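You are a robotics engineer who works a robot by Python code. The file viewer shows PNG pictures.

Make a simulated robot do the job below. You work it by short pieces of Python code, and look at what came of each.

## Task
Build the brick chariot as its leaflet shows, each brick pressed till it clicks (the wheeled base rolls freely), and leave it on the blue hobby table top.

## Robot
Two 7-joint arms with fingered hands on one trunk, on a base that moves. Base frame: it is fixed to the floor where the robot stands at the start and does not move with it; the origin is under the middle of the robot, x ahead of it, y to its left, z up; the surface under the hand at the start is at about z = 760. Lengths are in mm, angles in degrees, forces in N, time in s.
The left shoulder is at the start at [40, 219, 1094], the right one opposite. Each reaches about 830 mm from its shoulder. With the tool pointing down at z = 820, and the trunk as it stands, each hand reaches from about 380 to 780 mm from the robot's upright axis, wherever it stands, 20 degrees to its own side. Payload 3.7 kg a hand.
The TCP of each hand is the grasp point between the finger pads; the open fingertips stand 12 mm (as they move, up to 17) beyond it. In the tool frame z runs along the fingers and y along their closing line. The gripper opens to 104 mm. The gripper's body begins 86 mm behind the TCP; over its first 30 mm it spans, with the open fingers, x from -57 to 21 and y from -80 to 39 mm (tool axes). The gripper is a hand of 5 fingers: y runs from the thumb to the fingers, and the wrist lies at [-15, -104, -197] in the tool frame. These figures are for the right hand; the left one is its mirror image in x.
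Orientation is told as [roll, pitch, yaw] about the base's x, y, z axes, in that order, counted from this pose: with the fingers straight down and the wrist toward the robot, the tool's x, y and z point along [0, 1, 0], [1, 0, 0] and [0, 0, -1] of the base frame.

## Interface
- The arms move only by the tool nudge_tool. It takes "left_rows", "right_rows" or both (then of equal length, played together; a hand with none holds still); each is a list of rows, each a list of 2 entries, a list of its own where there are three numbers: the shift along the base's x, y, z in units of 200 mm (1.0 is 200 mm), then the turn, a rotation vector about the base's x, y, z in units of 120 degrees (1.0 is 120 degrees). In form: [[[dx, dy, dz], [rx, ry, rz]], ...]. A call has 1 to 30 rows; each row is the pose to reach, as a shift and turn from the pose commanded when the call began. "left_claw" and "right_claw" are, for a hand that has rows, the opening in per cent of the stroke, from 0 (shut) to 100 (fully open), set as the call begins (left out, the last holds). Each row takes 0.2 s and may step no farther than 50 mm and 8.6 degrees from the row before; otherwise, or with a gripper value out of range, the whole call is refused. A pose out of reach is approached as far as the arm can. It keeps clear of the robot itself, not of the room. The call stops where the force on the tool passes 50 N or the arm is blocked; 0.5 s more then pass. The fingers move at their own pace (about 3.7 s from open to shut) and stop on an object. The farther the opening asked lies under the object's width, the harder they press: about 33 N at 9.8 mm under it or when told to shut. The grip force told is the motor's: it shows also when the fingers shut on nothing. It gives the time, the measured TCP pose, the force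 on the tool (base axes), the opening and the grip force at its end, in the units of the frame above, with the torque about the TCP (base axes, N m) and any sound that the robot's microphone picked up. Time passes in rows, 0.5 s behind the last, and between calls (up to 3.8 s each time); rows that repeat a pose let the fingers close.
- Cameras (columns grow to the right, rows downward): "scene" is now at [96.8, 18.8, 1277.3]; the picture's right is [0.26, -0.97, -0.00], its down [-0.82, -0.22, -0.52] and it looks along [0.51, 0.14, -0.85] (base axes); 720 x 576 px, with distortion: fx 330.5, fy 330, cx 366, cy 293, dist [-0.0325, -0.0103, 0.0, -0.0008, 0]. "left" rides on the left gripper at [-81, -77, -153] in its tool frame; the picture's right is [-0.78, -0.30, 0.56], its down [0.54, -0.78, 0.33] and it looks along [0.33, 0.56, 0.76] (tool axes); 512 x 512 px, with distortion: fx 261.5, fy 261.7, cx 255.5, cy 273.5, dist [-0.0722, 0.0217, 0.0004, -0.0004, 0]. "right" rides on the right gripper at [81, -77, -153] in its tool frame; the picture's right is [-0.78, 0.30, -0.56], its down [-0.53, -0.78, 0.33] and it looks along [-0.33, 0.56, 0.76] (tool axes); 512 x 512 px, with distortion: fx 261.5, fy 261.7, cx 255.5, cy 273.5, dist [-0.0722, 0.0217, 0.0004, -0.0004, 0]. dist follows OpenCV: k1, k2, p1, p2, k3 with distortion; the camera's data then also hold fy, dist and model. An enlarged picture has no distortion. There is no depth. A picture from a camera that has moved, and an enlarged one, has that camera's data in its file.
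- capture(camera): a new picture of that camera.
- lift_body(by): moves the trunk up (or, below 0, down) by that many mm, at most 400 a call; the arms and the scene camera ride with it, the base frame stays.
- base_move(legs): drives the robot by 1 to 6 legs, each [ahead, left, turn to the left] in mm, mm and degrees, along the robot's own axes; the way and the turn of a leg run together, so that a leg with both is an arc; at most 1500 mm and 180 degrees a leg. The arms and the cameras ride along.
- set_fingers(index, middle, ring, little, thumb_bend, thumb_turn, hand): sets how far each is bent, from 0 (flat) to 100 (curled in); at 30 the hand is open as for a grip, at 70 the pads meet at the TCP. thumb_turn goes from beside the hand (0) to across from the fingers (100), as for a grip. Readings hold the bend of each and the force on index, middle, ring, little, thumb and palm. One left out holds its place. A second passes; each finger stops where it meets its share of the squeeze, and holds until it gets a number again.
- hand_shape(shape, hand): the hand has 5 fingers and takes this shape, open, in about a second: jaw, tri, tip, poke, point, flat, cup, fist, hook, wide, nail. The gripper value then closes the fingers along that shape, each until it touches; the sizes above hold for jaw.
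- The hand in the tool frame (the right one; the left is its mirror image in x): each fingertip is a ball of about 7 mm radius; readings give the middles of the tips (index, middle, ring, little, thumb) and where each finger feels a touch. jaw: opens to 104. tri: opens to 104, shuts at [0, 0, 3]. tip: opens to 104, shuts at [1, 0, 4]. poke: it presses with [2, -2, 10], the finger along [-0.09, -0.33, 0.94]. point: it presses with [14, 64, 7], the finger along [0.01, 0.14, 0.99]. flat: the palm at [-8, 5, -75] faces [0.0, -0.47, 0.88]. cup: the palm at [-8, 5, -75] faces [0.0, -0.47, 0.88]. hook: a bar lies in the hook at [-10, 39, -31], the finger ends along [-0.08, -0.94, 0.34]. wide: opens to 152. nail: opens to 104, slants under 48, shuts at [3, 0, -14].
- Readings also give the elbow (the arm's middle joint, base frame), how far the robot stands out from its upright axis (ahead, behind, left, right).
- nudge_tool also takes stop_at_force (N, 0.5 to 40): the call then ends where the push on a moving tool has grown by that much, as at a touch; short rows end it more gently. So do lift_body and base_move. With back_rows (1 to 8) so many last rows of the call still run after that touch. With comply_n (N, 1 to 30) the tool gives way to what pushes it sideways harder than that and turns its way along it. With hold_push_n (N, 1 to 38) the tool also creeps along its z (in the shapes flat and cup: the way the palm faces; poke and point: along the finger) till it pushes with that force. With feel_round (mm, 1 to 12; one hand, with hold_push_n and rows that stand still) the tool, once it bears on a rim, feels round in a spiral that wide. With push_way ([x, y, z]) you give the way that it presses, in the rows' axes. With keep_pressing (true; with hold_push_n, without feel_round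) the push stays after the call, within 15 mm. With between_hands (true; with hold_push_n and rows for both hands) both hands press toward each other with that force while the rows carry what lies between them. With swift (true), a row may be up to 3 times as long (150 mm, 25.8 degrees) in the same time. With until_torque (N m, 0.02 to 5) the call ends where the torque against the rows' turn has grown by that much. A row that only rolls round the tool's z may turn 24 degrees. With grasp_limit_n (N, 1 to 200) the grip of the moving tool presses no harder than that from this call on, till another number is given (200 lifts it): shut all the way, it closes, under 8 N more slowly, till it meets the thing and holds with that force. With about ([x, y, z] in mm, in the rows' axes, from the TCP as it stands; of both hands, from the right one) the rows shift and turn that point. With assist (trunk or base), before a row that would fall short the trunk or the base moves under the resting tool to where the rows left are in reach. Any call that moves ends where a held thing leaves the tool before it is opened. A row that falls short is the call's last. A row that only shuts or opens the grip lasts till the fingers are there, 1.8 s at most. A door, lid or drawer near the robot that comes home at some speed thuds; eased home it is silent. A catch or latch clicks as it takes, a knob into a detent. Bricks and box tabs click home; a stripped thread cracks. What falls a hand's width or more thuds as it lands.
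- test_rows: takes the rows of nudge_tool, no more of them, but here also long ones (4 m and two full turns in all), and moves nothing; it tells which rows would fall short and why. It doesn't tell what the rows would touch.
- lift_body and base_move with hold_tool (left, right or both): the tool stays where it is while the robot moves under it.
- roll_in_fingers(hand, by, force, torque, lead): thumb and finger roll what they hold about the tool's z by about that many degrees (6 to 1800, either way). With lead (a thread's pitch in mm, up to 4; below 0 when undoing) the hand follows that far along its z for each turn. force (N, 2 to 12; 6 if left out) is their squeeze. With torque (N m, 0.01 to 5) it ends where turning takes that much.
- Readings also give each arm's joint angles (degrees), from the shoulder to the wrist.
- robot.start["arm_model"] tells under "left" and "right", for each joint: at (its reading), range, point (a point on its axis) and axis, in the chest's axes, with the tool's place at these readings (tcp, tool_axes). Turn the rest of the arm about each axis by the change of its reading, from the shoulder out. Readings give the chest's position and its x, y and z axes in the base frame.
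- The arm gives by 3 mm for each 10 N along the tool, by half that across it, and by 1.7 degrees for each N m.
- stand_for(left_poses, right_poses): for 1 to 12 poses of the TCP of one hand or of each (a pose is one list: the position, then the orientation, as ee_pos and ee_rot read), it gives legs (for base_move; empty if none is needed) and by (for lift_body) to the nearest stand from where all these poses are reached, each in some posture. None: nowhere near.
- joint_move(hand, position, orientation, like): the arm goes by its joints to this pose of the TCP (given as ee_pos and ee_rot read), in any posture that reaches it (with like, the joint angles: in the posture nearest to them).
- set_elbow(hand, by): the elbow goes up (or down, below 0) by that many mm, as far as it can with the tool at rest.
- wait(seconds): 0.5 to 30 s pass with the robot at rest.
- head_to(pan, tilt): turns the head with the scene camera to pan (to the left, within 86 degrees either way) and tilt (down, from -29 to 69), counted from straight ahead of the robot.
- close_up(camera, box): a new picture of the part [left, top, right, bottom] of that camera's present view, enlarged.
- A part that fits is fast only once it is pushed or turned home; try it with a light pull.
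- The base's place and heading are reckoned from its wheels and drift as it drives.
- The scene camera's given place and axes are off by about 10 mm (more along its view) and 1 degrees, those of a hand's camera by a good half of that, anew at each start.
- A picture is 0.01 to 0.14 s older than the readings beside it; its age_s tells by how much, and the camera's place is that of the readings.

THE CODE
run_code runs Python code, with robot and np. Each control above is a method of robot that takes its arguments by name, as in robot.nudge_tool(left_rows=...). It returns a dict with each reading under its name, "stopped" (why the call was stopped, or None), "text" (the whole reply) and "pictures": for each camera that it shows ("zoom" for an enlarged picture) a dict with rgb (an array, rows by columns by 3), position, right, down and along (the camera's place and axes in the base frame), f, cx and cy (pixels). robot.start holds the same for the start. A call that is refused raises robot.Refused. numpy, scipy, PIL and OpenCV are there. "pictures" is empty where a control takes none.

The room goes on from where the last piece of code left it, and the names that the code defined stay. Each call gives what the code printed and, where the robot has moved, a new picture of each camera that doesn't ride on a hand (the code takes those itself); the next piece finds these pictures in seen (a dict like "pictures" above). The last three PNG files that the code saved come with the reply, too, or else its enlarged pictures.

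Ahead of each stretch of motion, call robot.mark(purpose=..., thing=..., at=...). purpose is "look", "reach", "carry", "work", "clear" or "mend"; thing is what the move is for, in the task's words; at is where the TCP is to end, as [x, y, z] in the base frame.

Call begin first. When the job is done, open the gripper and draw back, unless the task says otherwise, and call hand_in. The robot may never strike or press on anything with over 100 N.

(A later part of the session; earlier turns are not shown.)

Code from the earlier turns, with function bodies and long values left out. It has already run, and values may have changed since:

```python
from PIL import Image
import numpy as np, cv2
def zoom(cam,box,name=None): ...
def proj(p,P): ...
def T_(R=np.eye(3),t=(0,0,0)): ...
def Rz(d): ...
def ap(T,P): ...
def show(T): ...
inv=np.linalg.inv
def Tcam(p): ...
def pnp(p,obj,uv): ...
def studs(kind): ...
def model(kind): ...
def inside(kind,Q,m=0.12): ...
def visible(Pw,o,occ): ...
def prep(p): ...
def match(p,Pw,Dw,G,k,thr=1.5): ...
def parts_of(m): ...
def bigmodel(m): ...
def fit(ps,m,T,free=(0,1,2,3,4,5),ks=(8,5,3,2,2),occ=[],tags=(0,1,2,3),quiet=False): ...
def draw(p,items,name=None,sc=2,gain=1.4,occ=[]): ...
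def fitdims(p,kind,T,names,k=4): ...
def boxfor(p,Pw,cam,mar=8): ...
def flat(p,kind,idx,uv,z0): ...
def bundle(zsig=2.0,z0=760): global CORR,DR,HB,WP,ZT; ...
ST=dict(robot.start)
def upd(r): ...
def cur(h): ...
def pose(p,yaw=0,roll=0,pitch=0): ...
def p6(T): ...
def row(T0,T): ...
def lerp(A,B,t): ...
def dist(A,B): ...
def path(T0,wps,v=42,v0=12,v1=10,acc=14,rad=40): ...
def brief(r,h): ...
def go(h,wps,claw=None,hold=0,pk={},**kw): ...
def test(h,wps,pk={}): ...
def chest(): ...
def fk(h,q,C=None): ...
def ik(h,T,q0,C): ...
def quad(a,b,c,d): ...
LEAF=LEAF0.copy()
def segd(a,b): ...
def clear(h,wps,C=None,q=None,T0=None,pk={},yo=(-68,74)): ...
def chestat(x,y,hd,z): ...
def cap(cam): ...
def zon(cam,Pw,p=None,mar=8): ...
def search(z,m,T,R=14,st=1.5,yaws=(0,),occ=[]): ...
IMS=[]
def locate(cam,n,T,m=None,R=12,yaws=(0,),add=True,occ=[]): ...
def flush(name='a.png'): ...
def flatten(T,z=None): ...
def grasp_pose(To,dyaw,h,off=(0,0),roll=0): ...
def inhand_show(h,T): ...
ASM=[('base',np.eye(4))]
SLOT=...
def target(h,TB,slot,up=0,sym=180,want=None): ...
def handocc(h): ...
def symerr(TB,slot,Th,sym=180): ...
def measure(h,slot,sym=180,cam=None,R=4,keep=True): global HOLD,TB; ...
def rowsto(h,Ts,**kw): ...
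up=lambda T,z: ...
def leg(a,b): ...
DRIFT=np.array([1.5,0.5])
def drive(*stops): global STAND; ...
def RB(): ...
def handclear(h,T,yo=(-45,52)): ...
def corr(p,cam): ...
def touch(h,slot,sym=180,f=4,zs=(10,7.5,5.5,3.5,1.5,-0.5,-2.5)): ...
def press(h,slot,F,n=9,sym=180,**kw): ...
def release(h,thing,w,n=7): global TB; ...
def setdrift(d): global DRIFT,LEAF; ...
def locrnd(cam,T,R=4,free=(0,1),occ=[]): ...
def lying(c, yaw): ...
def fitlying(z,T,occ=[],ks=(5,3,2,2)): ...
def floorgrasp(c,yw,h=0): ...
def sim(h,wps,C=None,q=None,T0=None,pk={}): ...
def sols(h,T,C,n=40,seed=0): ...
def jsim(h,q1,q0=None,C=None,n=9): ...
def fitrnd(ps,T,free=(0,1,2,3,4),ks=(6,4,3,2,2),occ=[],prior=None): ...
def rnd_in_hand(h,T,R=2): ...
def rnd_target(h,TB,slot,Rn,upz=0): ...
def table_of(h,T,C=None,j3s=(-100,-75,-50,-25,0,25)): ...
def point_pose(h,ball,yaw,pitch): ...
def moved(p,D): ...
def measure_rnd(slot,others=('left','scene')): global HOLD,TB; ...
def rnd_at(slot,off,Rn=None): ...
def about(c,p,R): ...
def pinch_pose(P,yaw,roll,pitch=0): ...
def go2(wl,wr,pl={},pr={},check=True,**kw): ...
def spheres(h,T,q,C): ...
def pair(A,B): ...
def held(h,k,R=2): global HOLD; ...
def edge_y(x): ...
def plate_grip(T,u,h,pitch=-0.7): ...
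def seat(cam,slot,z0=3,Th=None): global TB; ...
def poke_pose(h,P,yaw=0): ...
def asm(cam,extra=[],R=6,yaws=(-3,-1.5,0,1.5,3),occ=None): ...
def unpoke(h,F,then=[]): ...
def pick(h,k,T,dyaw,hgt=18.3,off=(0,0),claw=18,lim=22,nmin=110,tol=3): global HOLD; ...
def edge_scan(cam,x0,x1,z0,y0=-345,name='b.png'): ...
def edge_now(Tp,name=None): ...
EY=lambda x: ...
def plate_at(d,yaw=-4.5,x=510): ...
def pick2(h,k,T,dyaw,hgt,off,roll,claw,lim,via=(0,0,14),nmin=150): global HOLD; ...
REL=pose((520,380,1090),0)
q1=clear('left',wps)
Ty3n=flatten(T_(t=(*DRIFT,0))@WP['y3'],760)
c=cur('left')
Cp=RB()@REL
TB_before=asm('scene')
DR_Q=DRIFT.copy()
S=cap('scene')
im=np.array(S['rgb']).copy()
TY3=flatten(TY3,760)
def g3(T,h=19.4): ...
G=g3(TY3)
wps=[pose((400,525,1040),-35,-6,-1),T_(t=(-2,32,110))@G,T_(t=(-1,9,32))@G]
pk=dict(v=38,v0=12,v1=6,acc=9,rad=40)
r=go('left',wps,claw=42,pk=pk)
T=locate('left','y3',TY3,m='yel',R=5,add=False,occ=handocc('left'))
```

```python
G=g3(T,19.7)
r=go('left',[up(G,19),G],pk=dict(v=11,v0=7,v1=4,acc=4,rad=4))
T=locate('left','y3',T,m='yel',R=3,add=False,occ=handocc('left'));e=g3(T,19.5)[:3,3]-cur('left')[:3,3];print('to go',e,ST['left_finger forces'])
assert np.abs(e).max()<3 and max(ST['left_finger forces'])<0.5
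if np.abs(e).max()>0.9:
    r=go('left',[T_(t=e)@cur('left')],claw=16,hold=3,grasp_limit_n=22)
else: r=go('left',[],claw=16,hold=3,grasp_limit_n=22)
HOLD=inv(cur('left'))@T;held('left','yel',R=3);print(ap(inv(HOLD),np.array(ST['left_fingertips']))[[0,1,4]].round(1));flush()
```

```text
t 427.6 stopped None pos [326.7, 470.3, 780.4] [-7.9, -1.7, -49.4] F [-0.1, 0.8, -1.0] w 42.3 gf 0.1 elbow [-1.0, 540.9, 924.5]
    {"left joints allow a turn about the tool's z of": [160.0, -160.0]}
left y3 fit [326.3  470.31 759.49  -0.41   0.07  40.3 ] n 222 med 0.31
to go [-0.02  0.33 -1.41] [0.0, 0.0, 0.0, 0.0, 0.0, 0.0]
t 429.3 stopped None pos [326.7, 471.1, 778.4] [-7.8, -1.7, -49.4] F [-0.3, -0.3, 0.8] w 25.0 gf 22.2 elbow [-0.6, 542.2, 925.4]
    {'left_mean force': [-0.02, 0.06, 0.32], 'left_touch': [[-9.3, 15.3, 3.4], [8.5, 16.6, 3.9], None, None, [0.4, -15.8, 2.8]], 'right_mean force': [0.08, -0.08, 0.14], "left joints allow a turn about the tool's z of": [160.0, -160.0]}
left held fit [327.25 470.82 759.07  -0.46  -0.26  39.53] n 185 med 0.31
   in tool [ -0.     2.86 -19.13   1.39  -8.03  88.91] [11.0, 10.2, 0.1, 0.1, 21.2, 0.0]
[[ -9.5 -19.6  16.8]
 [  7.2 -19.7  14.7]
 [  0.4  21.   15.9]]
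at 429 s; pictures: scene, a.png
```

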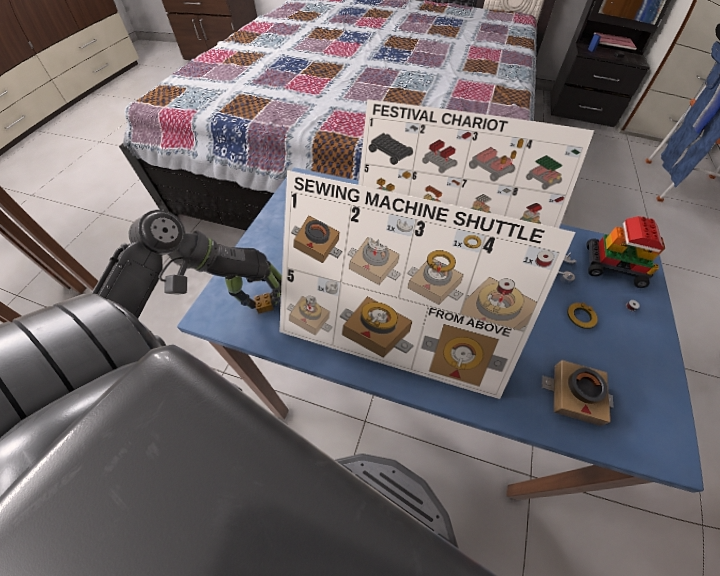

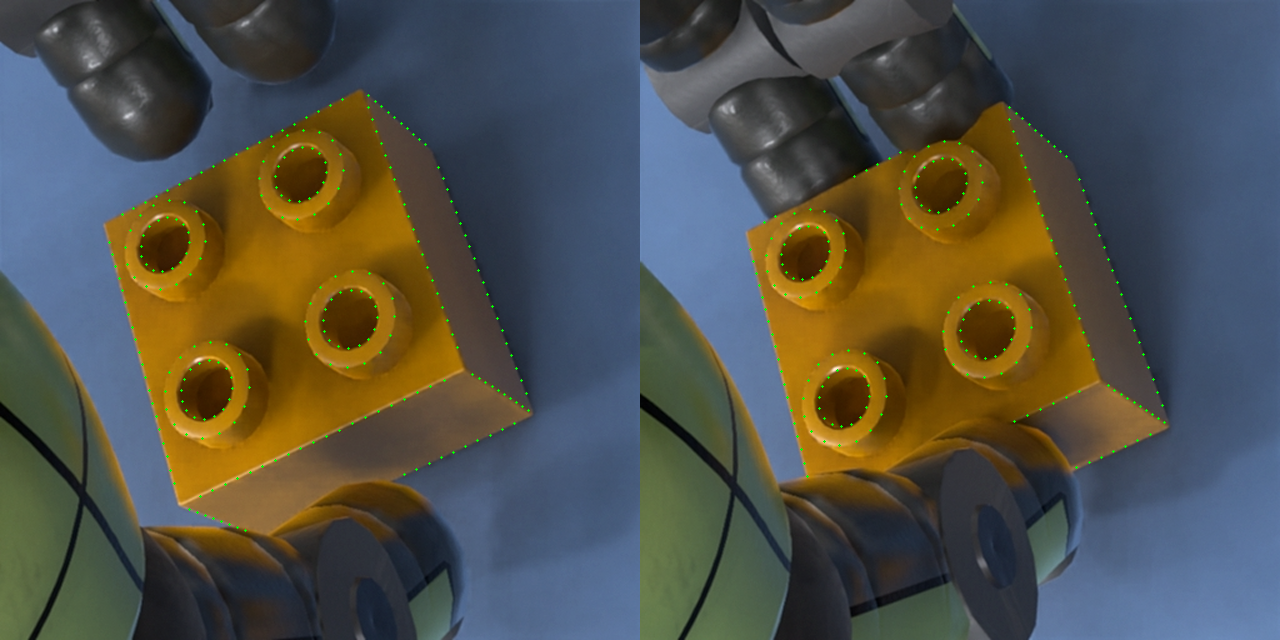

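```python
c=cur('left');Cp=RB()@pose((535,385,1092),10,-8,-1.5)
wps=[T_(t=(-1,12,35))@c,T_(t=(0,32,110))@c,pose((420,525,1040),-28,-8,-1.5),Cp]
pk=dict(v=42,v0=9,v1=12,acc=10,rad=40)
r=test('left',wps,pk);assert 'every row is in reach' in r['text'];clear('left',wps,yo=(-40,47))
robot.mark(purpose='carry',thing='yellow 2x2 top brick',at=target('left',TB_before,'top',sym=90,want=2)[:3,3].tolist())
r=go('left',wps,pk=pk)
e=held('left','yel',R=3);flush()
q=np.array(ST['left_joint angles'],float);_,p=fk('left',q,chest());print(q,p[3].round(),p[5].round())
print('sweep',min(min(segd(p[3]-[0,y,0],p[5]-[0,y,0])-52,segd(p[1]-[0,y,0],p[3]-[0,y,0])-70) for y in range(0,600,50)))
```

```text
16 rows: every row is in reach
left fingertips at the last pose, as now bent (base frame): [[588.0, 370.0, 1089.0], [589.0, 386.0, 1086.0], [563.0, 414.0, 1151.0], [563.0, 426.0, 1154.0], [548.0, 381.0, 1088.0]]
{'fing': 19, 'thumb': 47, 'body': 22, 'cam': 136, 'upper': 283, 'fore': 151, 'ik': 0} q [-34. 119.  37.  94.  97. -52.  39.] elbow [ 206.  574. 1284.] wrist [ 461.  428. 1282.]
t 433.0 stopped None pos [569.0, 380.5, 1091.8] [-8.0, -0.9, -3.1] F [0.1, 0.1, 0.4] w 24.9 gf 22.1 elbow [203.0, 567.2, 1296.2]
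    {'left_touch': [[-9.5, 15.6, 4.4], [7.4, 16.3, 3.9], None, None, [-0.8, -16.0, 2.9]], "left joints allow a turn about the tool's z of": [100.0, -110.0]}
left held fit [ 569.05  380.33 1072.94    0.45   -0.4    86.75] n 191 med 0.40
   in tool [ -0.24   2.46 -18.7    1.37  -8.4   89.84] [10.9, 9.9, 0.1, 0.0, 20.6, 0.0]
[-29.4 120.7  30.5  94.1 101.2 -49.3  37.3] [ 203.  570. 1297.] [ 461.  432. 1284.]
sweep 211.09155079001033
at 433 s; pictures: scene, a.png
```

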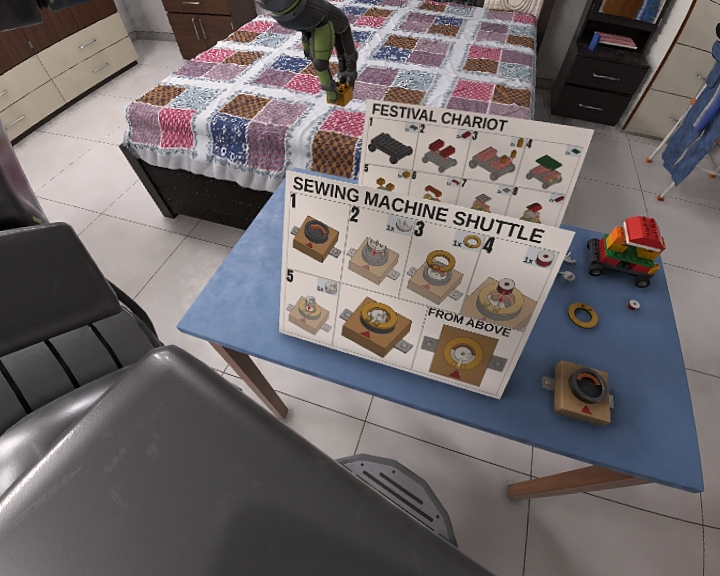

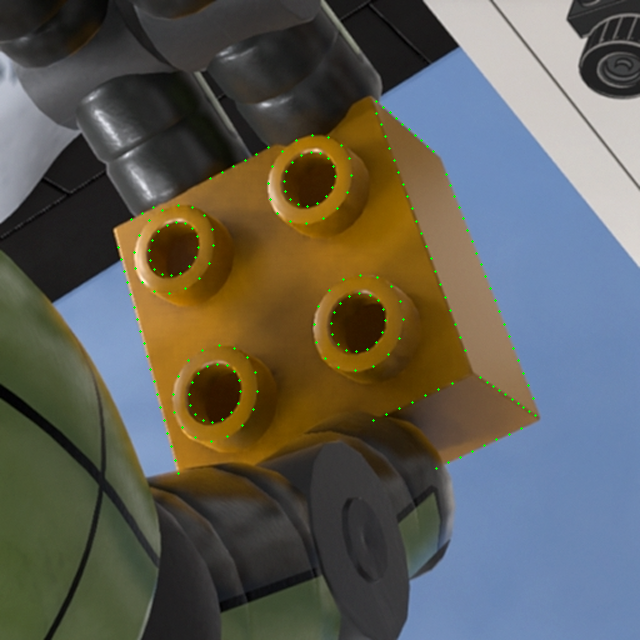

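```python
st=(-36,-445,-20);B=T_(Rz(st[2]),(st[0],st[1],0))
G=target('left',TB_before,'top',sym=90,want=2)
clear('left',[up(G,70),G],C=chestat(*st,chest()[2,3]),T0=B@inv(RB())@cur('left'))
r=drive(st)
e=held('left','yel',R=3)
TB=locate('scene','asm',TB_before,m=ASM,R=18,yaws=(-2,0,2),add=False,occ=handocc('left'))
print(TB[:3,3]-TB_before[:3,3]);setdrift(DR_Q+(TB[:2,3]-TB_before[:2,3]));flush()
```

```text
{'fing': 141, 'thumb': 147, 'body': 100, 'cam': 233, 'upper': 180, 'fore': 143, 'ik': 0} q [-64. 130.  29.  72.  97. -23.  49.] elbow [ 341.  -95. 1233.] wrist [ 582. -184. 1091.]
leg [ 164. -546.] -7.1 table leg clearance 23
t 436.1 None [-45.7, -453.5, -20.0] None
left held fit [ 593.   -271.03 1073.22    0.63   -0.42   79.93] n 192 med 0.27
   in tool [ -0.55   2.28 -18.24   1.56  -8.42  89.82] [10.8, 9.8, 0.0, 0.1, 20.6, 0.0]
scene asm fit [ 687.36 -221.47  782.82    0.06    0.03    1.93] n 1842 med 0.30
[-5.03  2.3  -0.01]
at 436 s; pictures: scene, a.png
```

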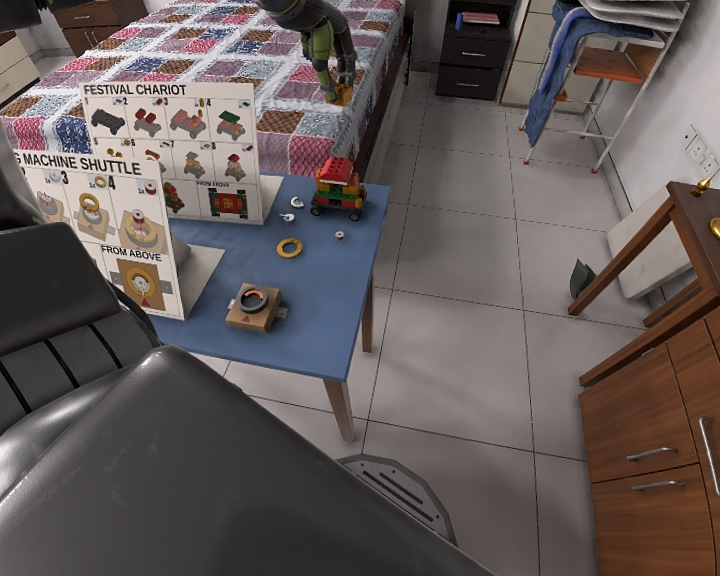

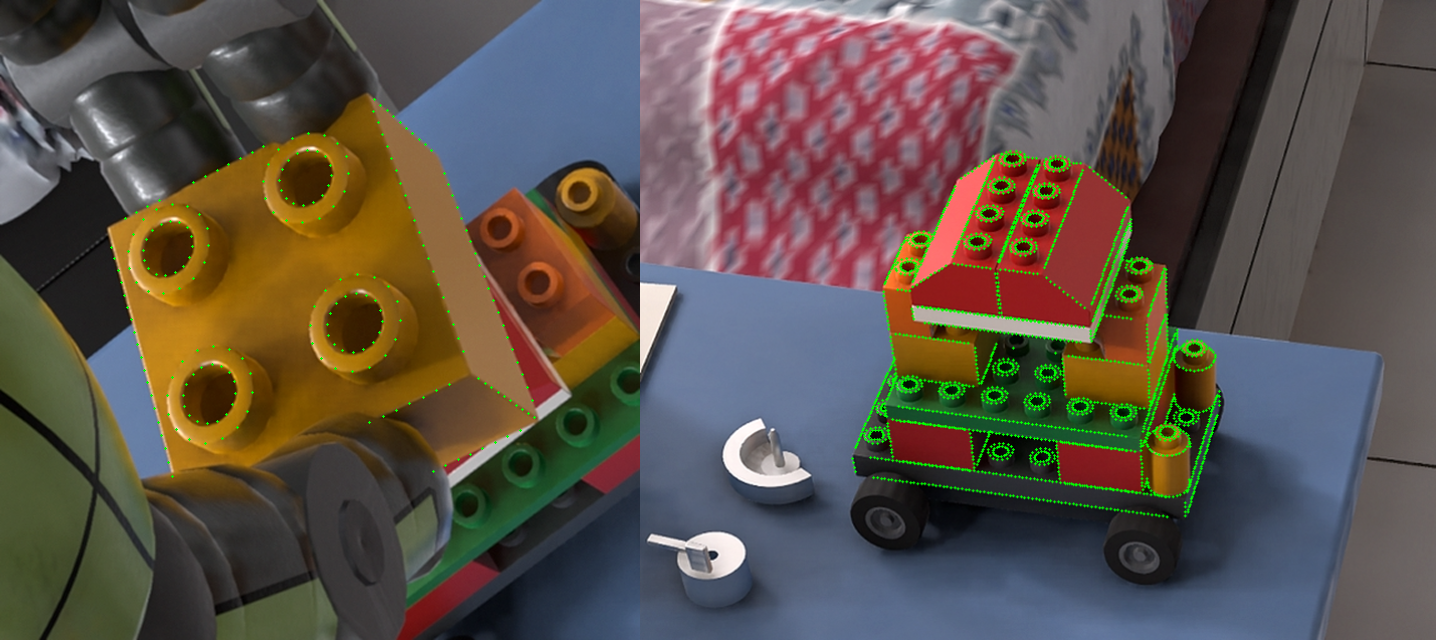

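```python
G=target('left',TB,'top',sym=90,want=2)
wps=[up(G,70),up(G,11)]
pk=dict(v=38,v0=10,v1=6,acc=10,rad=40)
r=test('left',wps+[up(G,-20)],pk);assert 'every row is in reach' in r['text'];clear('left',wps)
robot.mark(purpose='carry',thing='yellow 2x2 top brick',at=G[:3,3].tolist())
r=go('left',wps,pk=pk)
Tb,Th=measure('left','top',sym=90,R=5);flush();print(ap(inv(HOLD),np.array(ST['left_fingertips']))[[0,1,4]].round(1))
```

```text
10 rows: every row is in reach
left fingertips at the last pose, as now bent (base frame): [[707.0, -227.0, 878.0], [707.0, -211.0, 876.0], [680.0, -184.0, 942.0], [678.0, -172.0, 945.0], [666.0, -220.0, 877.0]]
{'fing': 140, 'thumb': 149, 'body': 99, 'cam': 241, 'upper': 191, 'fore': 145, 'ik': 0} q [-63. 128.  29.  72.  99. -24.  46.] elbow [ 330.  -96. 1235.] wrist [ 576. -182. 1102.]
t 439.0 stopped None pos [686.2, -218.0, 912.2] [-8.5, -1.9, 1.9] F [1.0, -0.6, 0.0] w 24.9 gf 22.3 elbow [325.5, -89.2, 1238.0]
    {'left_touch': [[-8.9, 15.8, 3.5], [8.1, 15.6, 4.4], None, None, [-1.6, -15.6, 3.0]], "left joints allow a turn about the tool's z of": [0.0, -50.0]}
left held fit [ 686.36 -218.54  893.79   -0.44    0.36   91.72] n 195 med 0.35
left asm fit [ 687.97 -221.83  782.72    0.11    0.03    1.88] n 1188 med 0.39
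  brick vs slot [-1.57  3.55 11.86 -0.47 -0.47 -0.16]  in tool [ -0.47   2.19 -18.29   1.49  -8.13  89.83]
[[ -9.2 -19.9  16. ]
 [  7.4 -20.2  13.9]
 [ -0.8  20.9  15.4]]
at 439 s; pictures: scene, a.png
```

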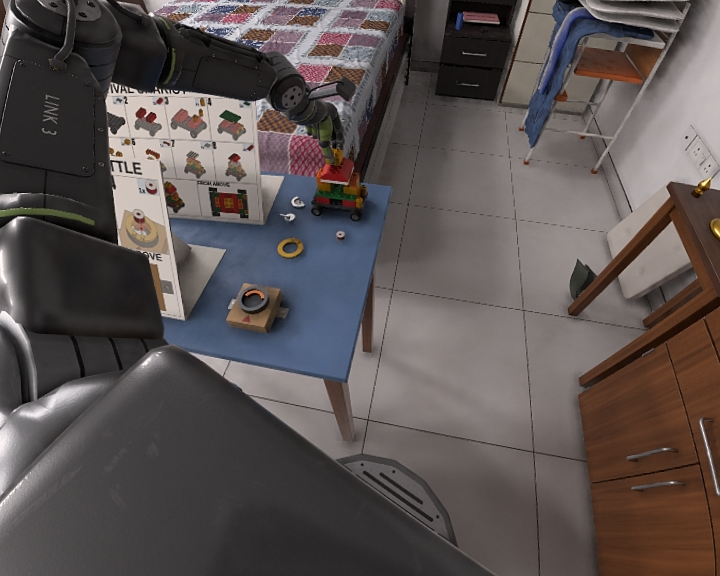

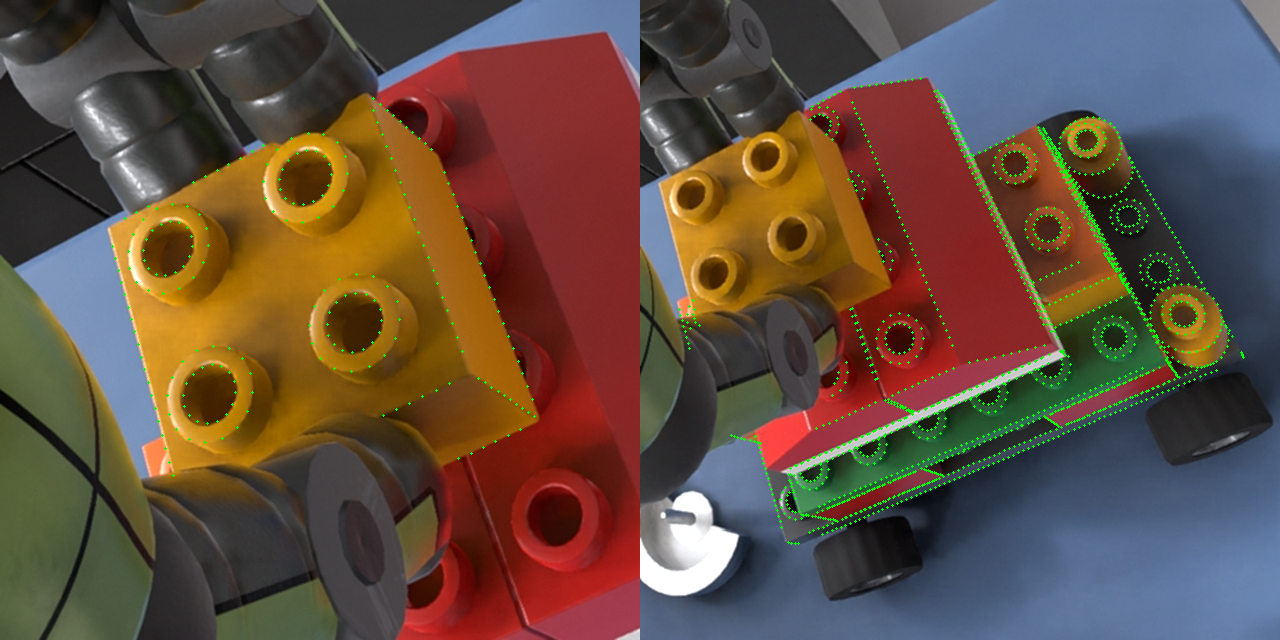

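```python
G=target('left',TB,'top',sym=90)
r=rowsto('left',[up(G,9),up(G,6.8)])
Tb,Th=measure('left','top',sym=90,R=3);e=show(symerr(Tb,'top',Th,90))
if abs(e[5])<1.2 and abs(e[0])<2 and abs(e[1])<2 and e[2]>4.6:
    IMS.clear();e=touch('left','top',sym=90,zs=(5.5,4,2.5,1,-0.5,-2),f=3.5);print(e)
flush()
```

```text
t 439.7 stopped None pos [687.9, -220.1, 906.4] [-8.2, -1.2, 1.9] F [-0.1, 0.6, 0.2] w 24.9 gf 22.3 elbow [332.4, -96.4, 1236.5]
    {'left_touch': [[-9.3, 16.7, 3.7], [8.0, 15.5, 4.0], None, None, [-1.9, -16.2, 3.2]], "left joints allow a turn about the tool's z of": [0.0, -50.0]}
left held fit [ 687.84 -220.52  887.96    0.23    0.03   91.7 ] n 189 med 0.35
left asm fit [ 688.15 -220.34  782.97    0.12    0.02    1.87] n 1121 med 0.33
  brick vs slot [-0.36  0.04  5.79 -0.15  0.21 -0.16]  in tool [ -0.46   2.22 -18.31   1.46  -8.17  89.8 ]
t 441.4 stopped stopped in row 6 (left hand): the force on the tool changed by as much as was asked; the commanded pose now lies on the row's line, as far along as the tool got pos [688.3, -222.8, 903.5] [-7.7, -1.0, 2.2] F [0.0, 0.6, 1.7] w 25.0 gf 21.7 elbow [333.7, -98.5, 1233.9]
    {'left_touch': [[-8.8, 16.2, 3.7], [8.4, 15.7, 4.1], None, None, [-0.9, -16.0, 2.9]], "left joints allow a turn about the tool's z of": [0.0, -50.0], 'stopped in row 6 (left hand)': "the force on the tool changed by as much as was asked; the commanded pose now lies on the row's line, as far along as the tool got"}
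left held fit [ 687.74 -223.21  885.64    0.62   -0.47   92.01] n 199 med 0.44
left asm fit [ 687.84 -222.81  782.94    0.11    0.1     1.73] n 1141 med 0.32
  brick vs slot [-0.29 -0.19  3.5   0.35  0.52  0.29]  in tool [ -0.88   2.01 -17.74   1.65  -8.16  89.8 ]
[-0.29 -0.19  3.5   0.35  0.52  0.29]
at 441 s; pictures: scene, a.png
```

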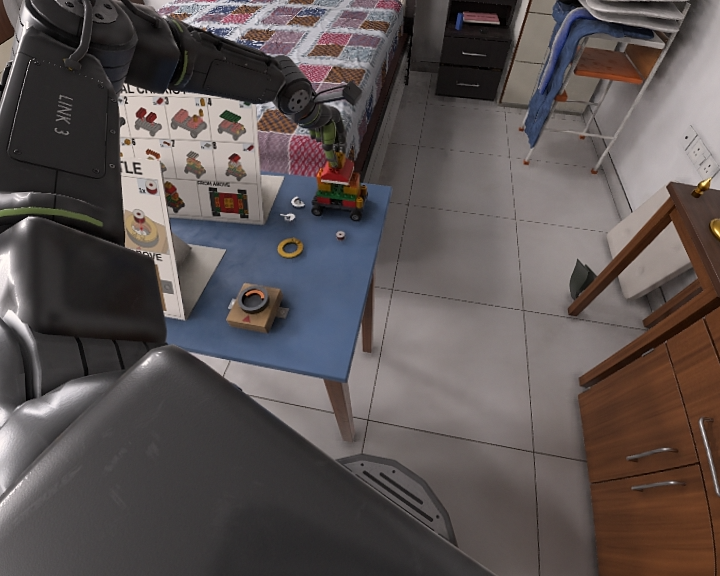

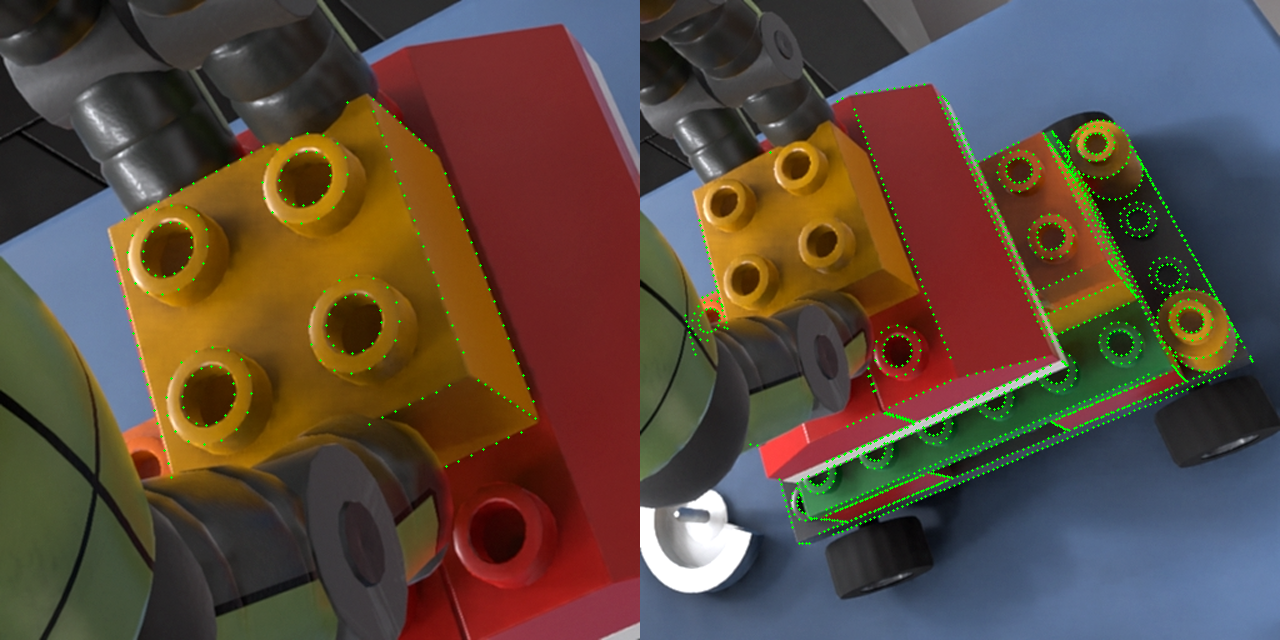

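```python
robot.mark(purpose='work',thing='yellow 2x2 top brick',at=target('left',TB,'top',sym=90)[:3,3].tolist())
r,e=press('left','top',18,n=8,sym=90,push_way=[0,0,-1]);print(e,r.get('heard'));flush()
```

```text
t 443.4 stopped None pos [689.0, -224.8, 899.0] [-8.2, -1.9, 2.2] F [-3.3, 0.4, 18.8] w 26.2 gf 21.7 elbow [334.4, -99.1, 1228.7]
    {'left_mean force': [-3.15, 0.06, 13.15], 'left_touch': [[-8.4, 14.8, 3.7], [7.8, 14.4, 3.5], None, None, [-0.4, -16.9, 3.1]], 'right_mean force': [0.14, -0.05, 0.05], "left joints allow a turn about the tool's z of": [0.0, -40.0], 'heard': 'click'}
[9.8, 10.5, 0.0, 0.0, 24.3, 0.1]
left held fit [ 687.93 -225.19  882.28   -0.05   -0.2    92.15] n 199 med 0.36
left asm fit [ 687.84 -224.88  783.05    0.1     0.1     1.87] n 1134 med 0.33
  brick vs slot [-0.1  -0.13  0.03  0.1  -0.15  0.28]  in tool [ -1.64   2.03 -16.56   1.86  -8.4   89.94]
[-0.1  -0.13  0.03  0.1  -0.15  0.28] click
at 444 s; pictures: scene, a.png
```

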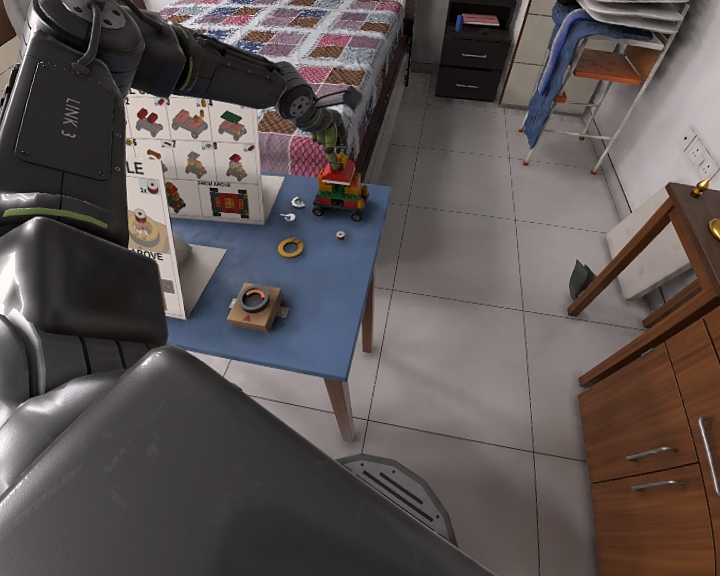

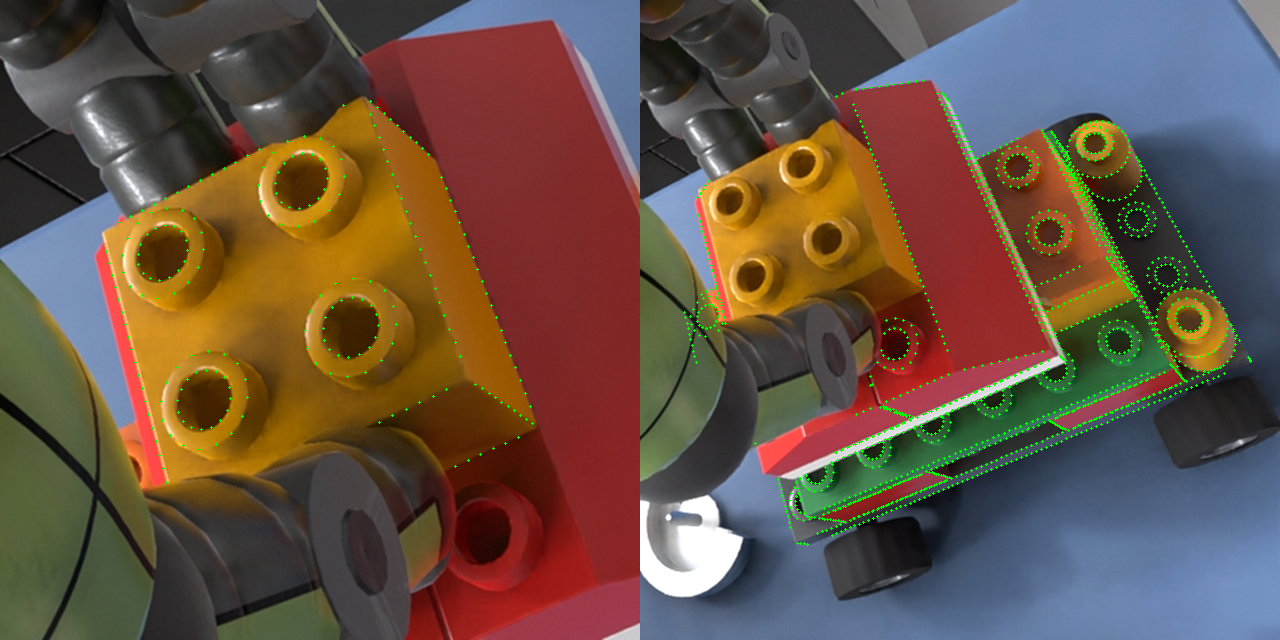

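```python
ASM.append(SLOT['top']);c=cur('left')
End=pose((570,-275,1080),-6,-8,-1.5)
robot.mark(purpose='clear',thing='chariot',at=End[:3,3].tolist())
r=rowsto('left',[c]*7,hold_push_n=1,push_way=[0,0,-1]);assert ST['left_force'][2]<5
r=go('left',[],claw=46,hold=1)
assert max(ST['left_finger forces'])<0.6
c=cur('left');wps=[T_(t=(0,3,60))@c,End];pk=dict(v=38,v0=9,v1=10,acc=10,rad=28)
r=test('left',wps,pk);assert 'every row is in reach' in r['text'];clear('left',wps)
r=go('left',wps,claw=80,pk=pk)
TB=asm('scene',R=7.5,yaws=(-1.5,0,1.5));flush()
```

```text
t 445.1 stopped None pos [688.6, -221.1, 899.3] [-7.8, -1.3, 2.3] F [-1.4, 1.0, 0.2] w 25.8 gf 22.1 elbow [334.9, -98.8, 1230.0]
    {'left_mean force': [-1.76, -0.24, 4.89], 'left_touch': [[-9.3, 15.6, 3.5], [7.9, 14.5, 2.2], None, None, [-1.5, -17.3, 2.4]], 'right_mean force': [-0.09, -0.21, 0.07], "left joints allow a turn about the tool's z of": [0.0, -50.0]}
t 446.4 stopped None pos [689.9, -221.0, 899.4] [-7.8, -1.3, 2.3] F [-0.4, 0.1, 0.5] w 46.9 gf 0.0 elbow [334.9, -98.8, 1230.0]
    {'left_mean force': [0.0, -0.07, 0.31], 'right_mean force': [-0.26, 0.19, -0.21], "left joints allow a turn about the tool's z of": [0.0, -50.0]}
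10 rows: every row is in reach
left fingertips at the last pose, as now bent (base frame): [[598.0, -289.0, 1078.0], [600.0, -272.0, 1075.0], [564.0, -242.0, 1133.0], [564.0, -230.0, 1137.0], [538.0, -273.0, 1076.0]]
{'fing': 139, 'thumb': 148, 'body': 99, 'cam': 240, 'upper': 190, 'fore': 145, 'ik': 0} q [-25. 121.  25. 102.  94. -48.  50.] elbow [ 242.  -33. 1302.] wrist [ 466. -221. 1270.]
t 449.0 stopped None pos [570.5, -274.6, 1078.8] [-8.2, -1.6, -5.7] F [0.4, -0.1, 0.7] w 78.7 gf 0.0 elbow [239.3, -32.9, 1303.7]
    {"left joints allow a turn about the tool's z of": [130.0, -120.0]}
scene asm fit [ 687.35 -221.96  782.93    0.03    0.02    1.93] n 1786 med 0.31
at 449 s; pictures: scene, a.png
```

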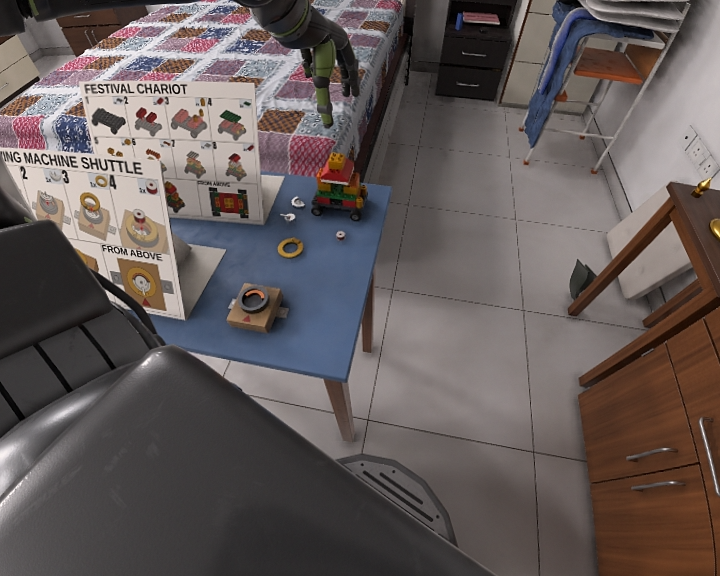

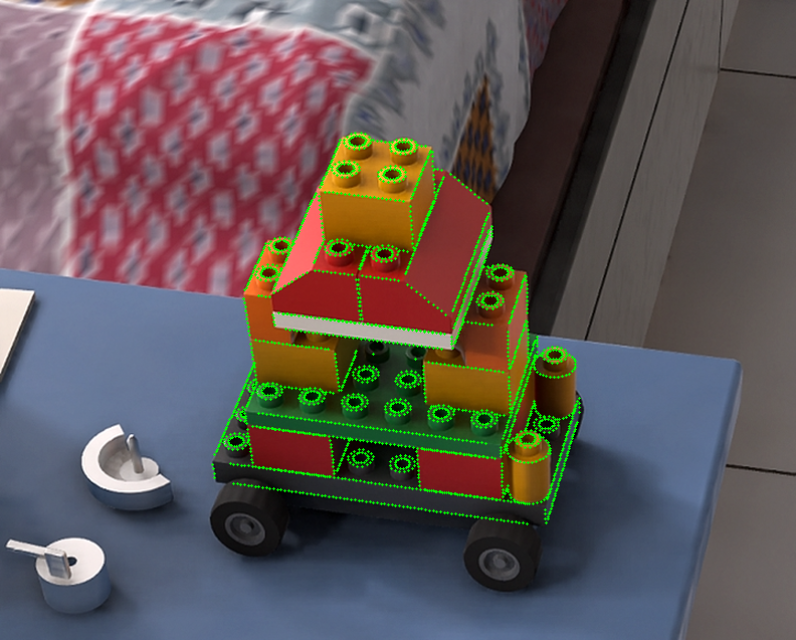

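```python
z1=zoom('scene',[150,145,262,235]);z2=zoom('scene',[288,146,388,226])
Image.fromarray(np.hstack([cv2.resize(np.array(z_['rgb']),(900,720),interpolation=cv2.INTER_CUBIC) for z_ in (z1,z2)])).save('a.png')
S=cap('scene');Sst=corr(robot.start['pictures']['scene'],'scene')
def ortho(p,d):
    X,Y=np.meshgrid(np.arange(820,220,-1.),np.arange(80,-400,-1.),indexing='ij')
    uv=proj(p,np.c_[X.ravel()+d[0],Y.ravel()+d[1],np.full(X.size,760.)]).astype(np.float32).reshape(*X.shape,2)
    return cv2.remap(np.array(p['rgb']),uv[...,0],uv[...,1],cv2.INTER_CUBIC)
Image.fromarray(np.hstack([ortho(Sst,(0,0)),ortho(S,DRIFT)])).save('b.png')
z=zon('left',ap(TB,bigmodel(ASM)[0]),mar=16);Image.fromarray(cv2.resize(np.array(z['rgb']),(800,800),interpolation=cv2.INTER_CUBIC)).save('c.png')
```

```text
at 449 s; pictures: a.png, b.png, c.png
```

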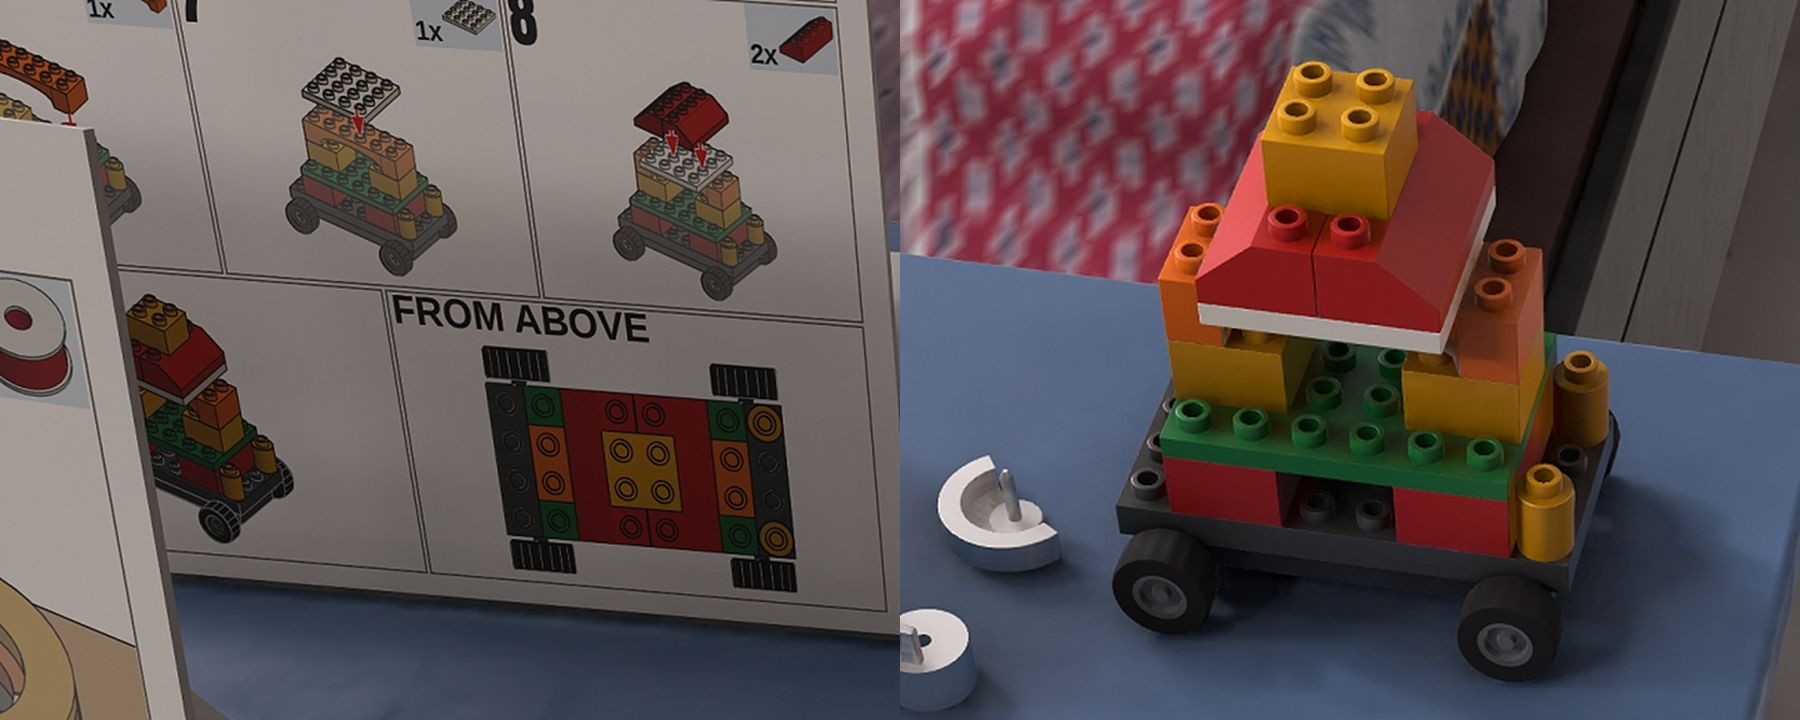

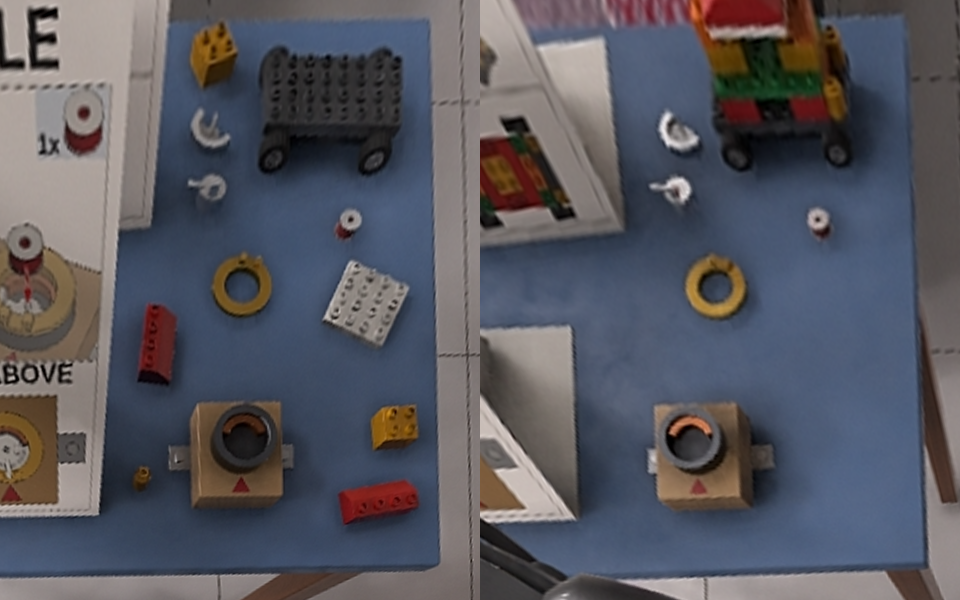

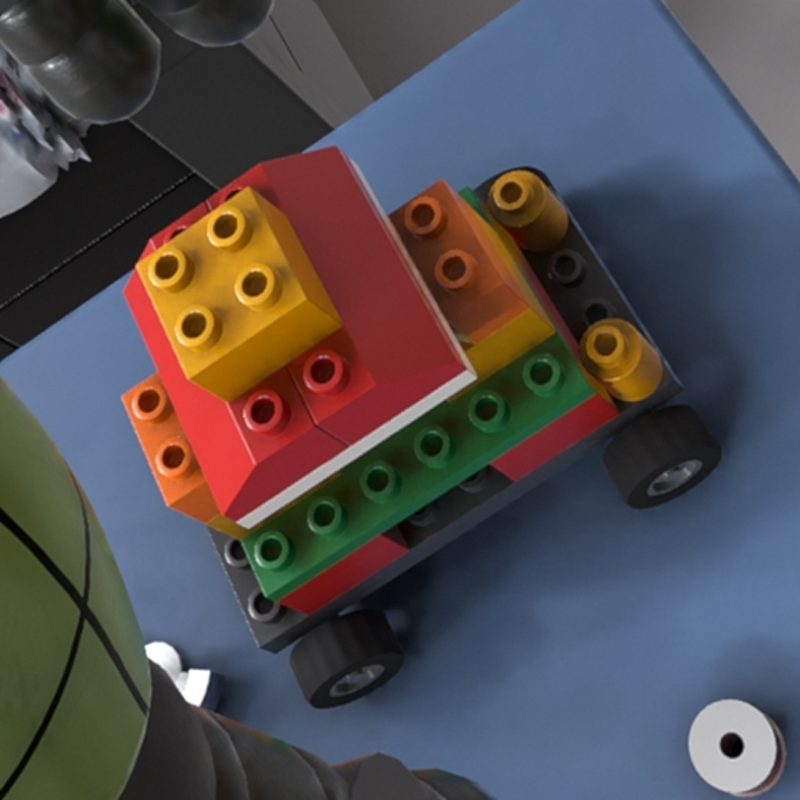

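Request:
hand_in()

```text
Handed in.
```

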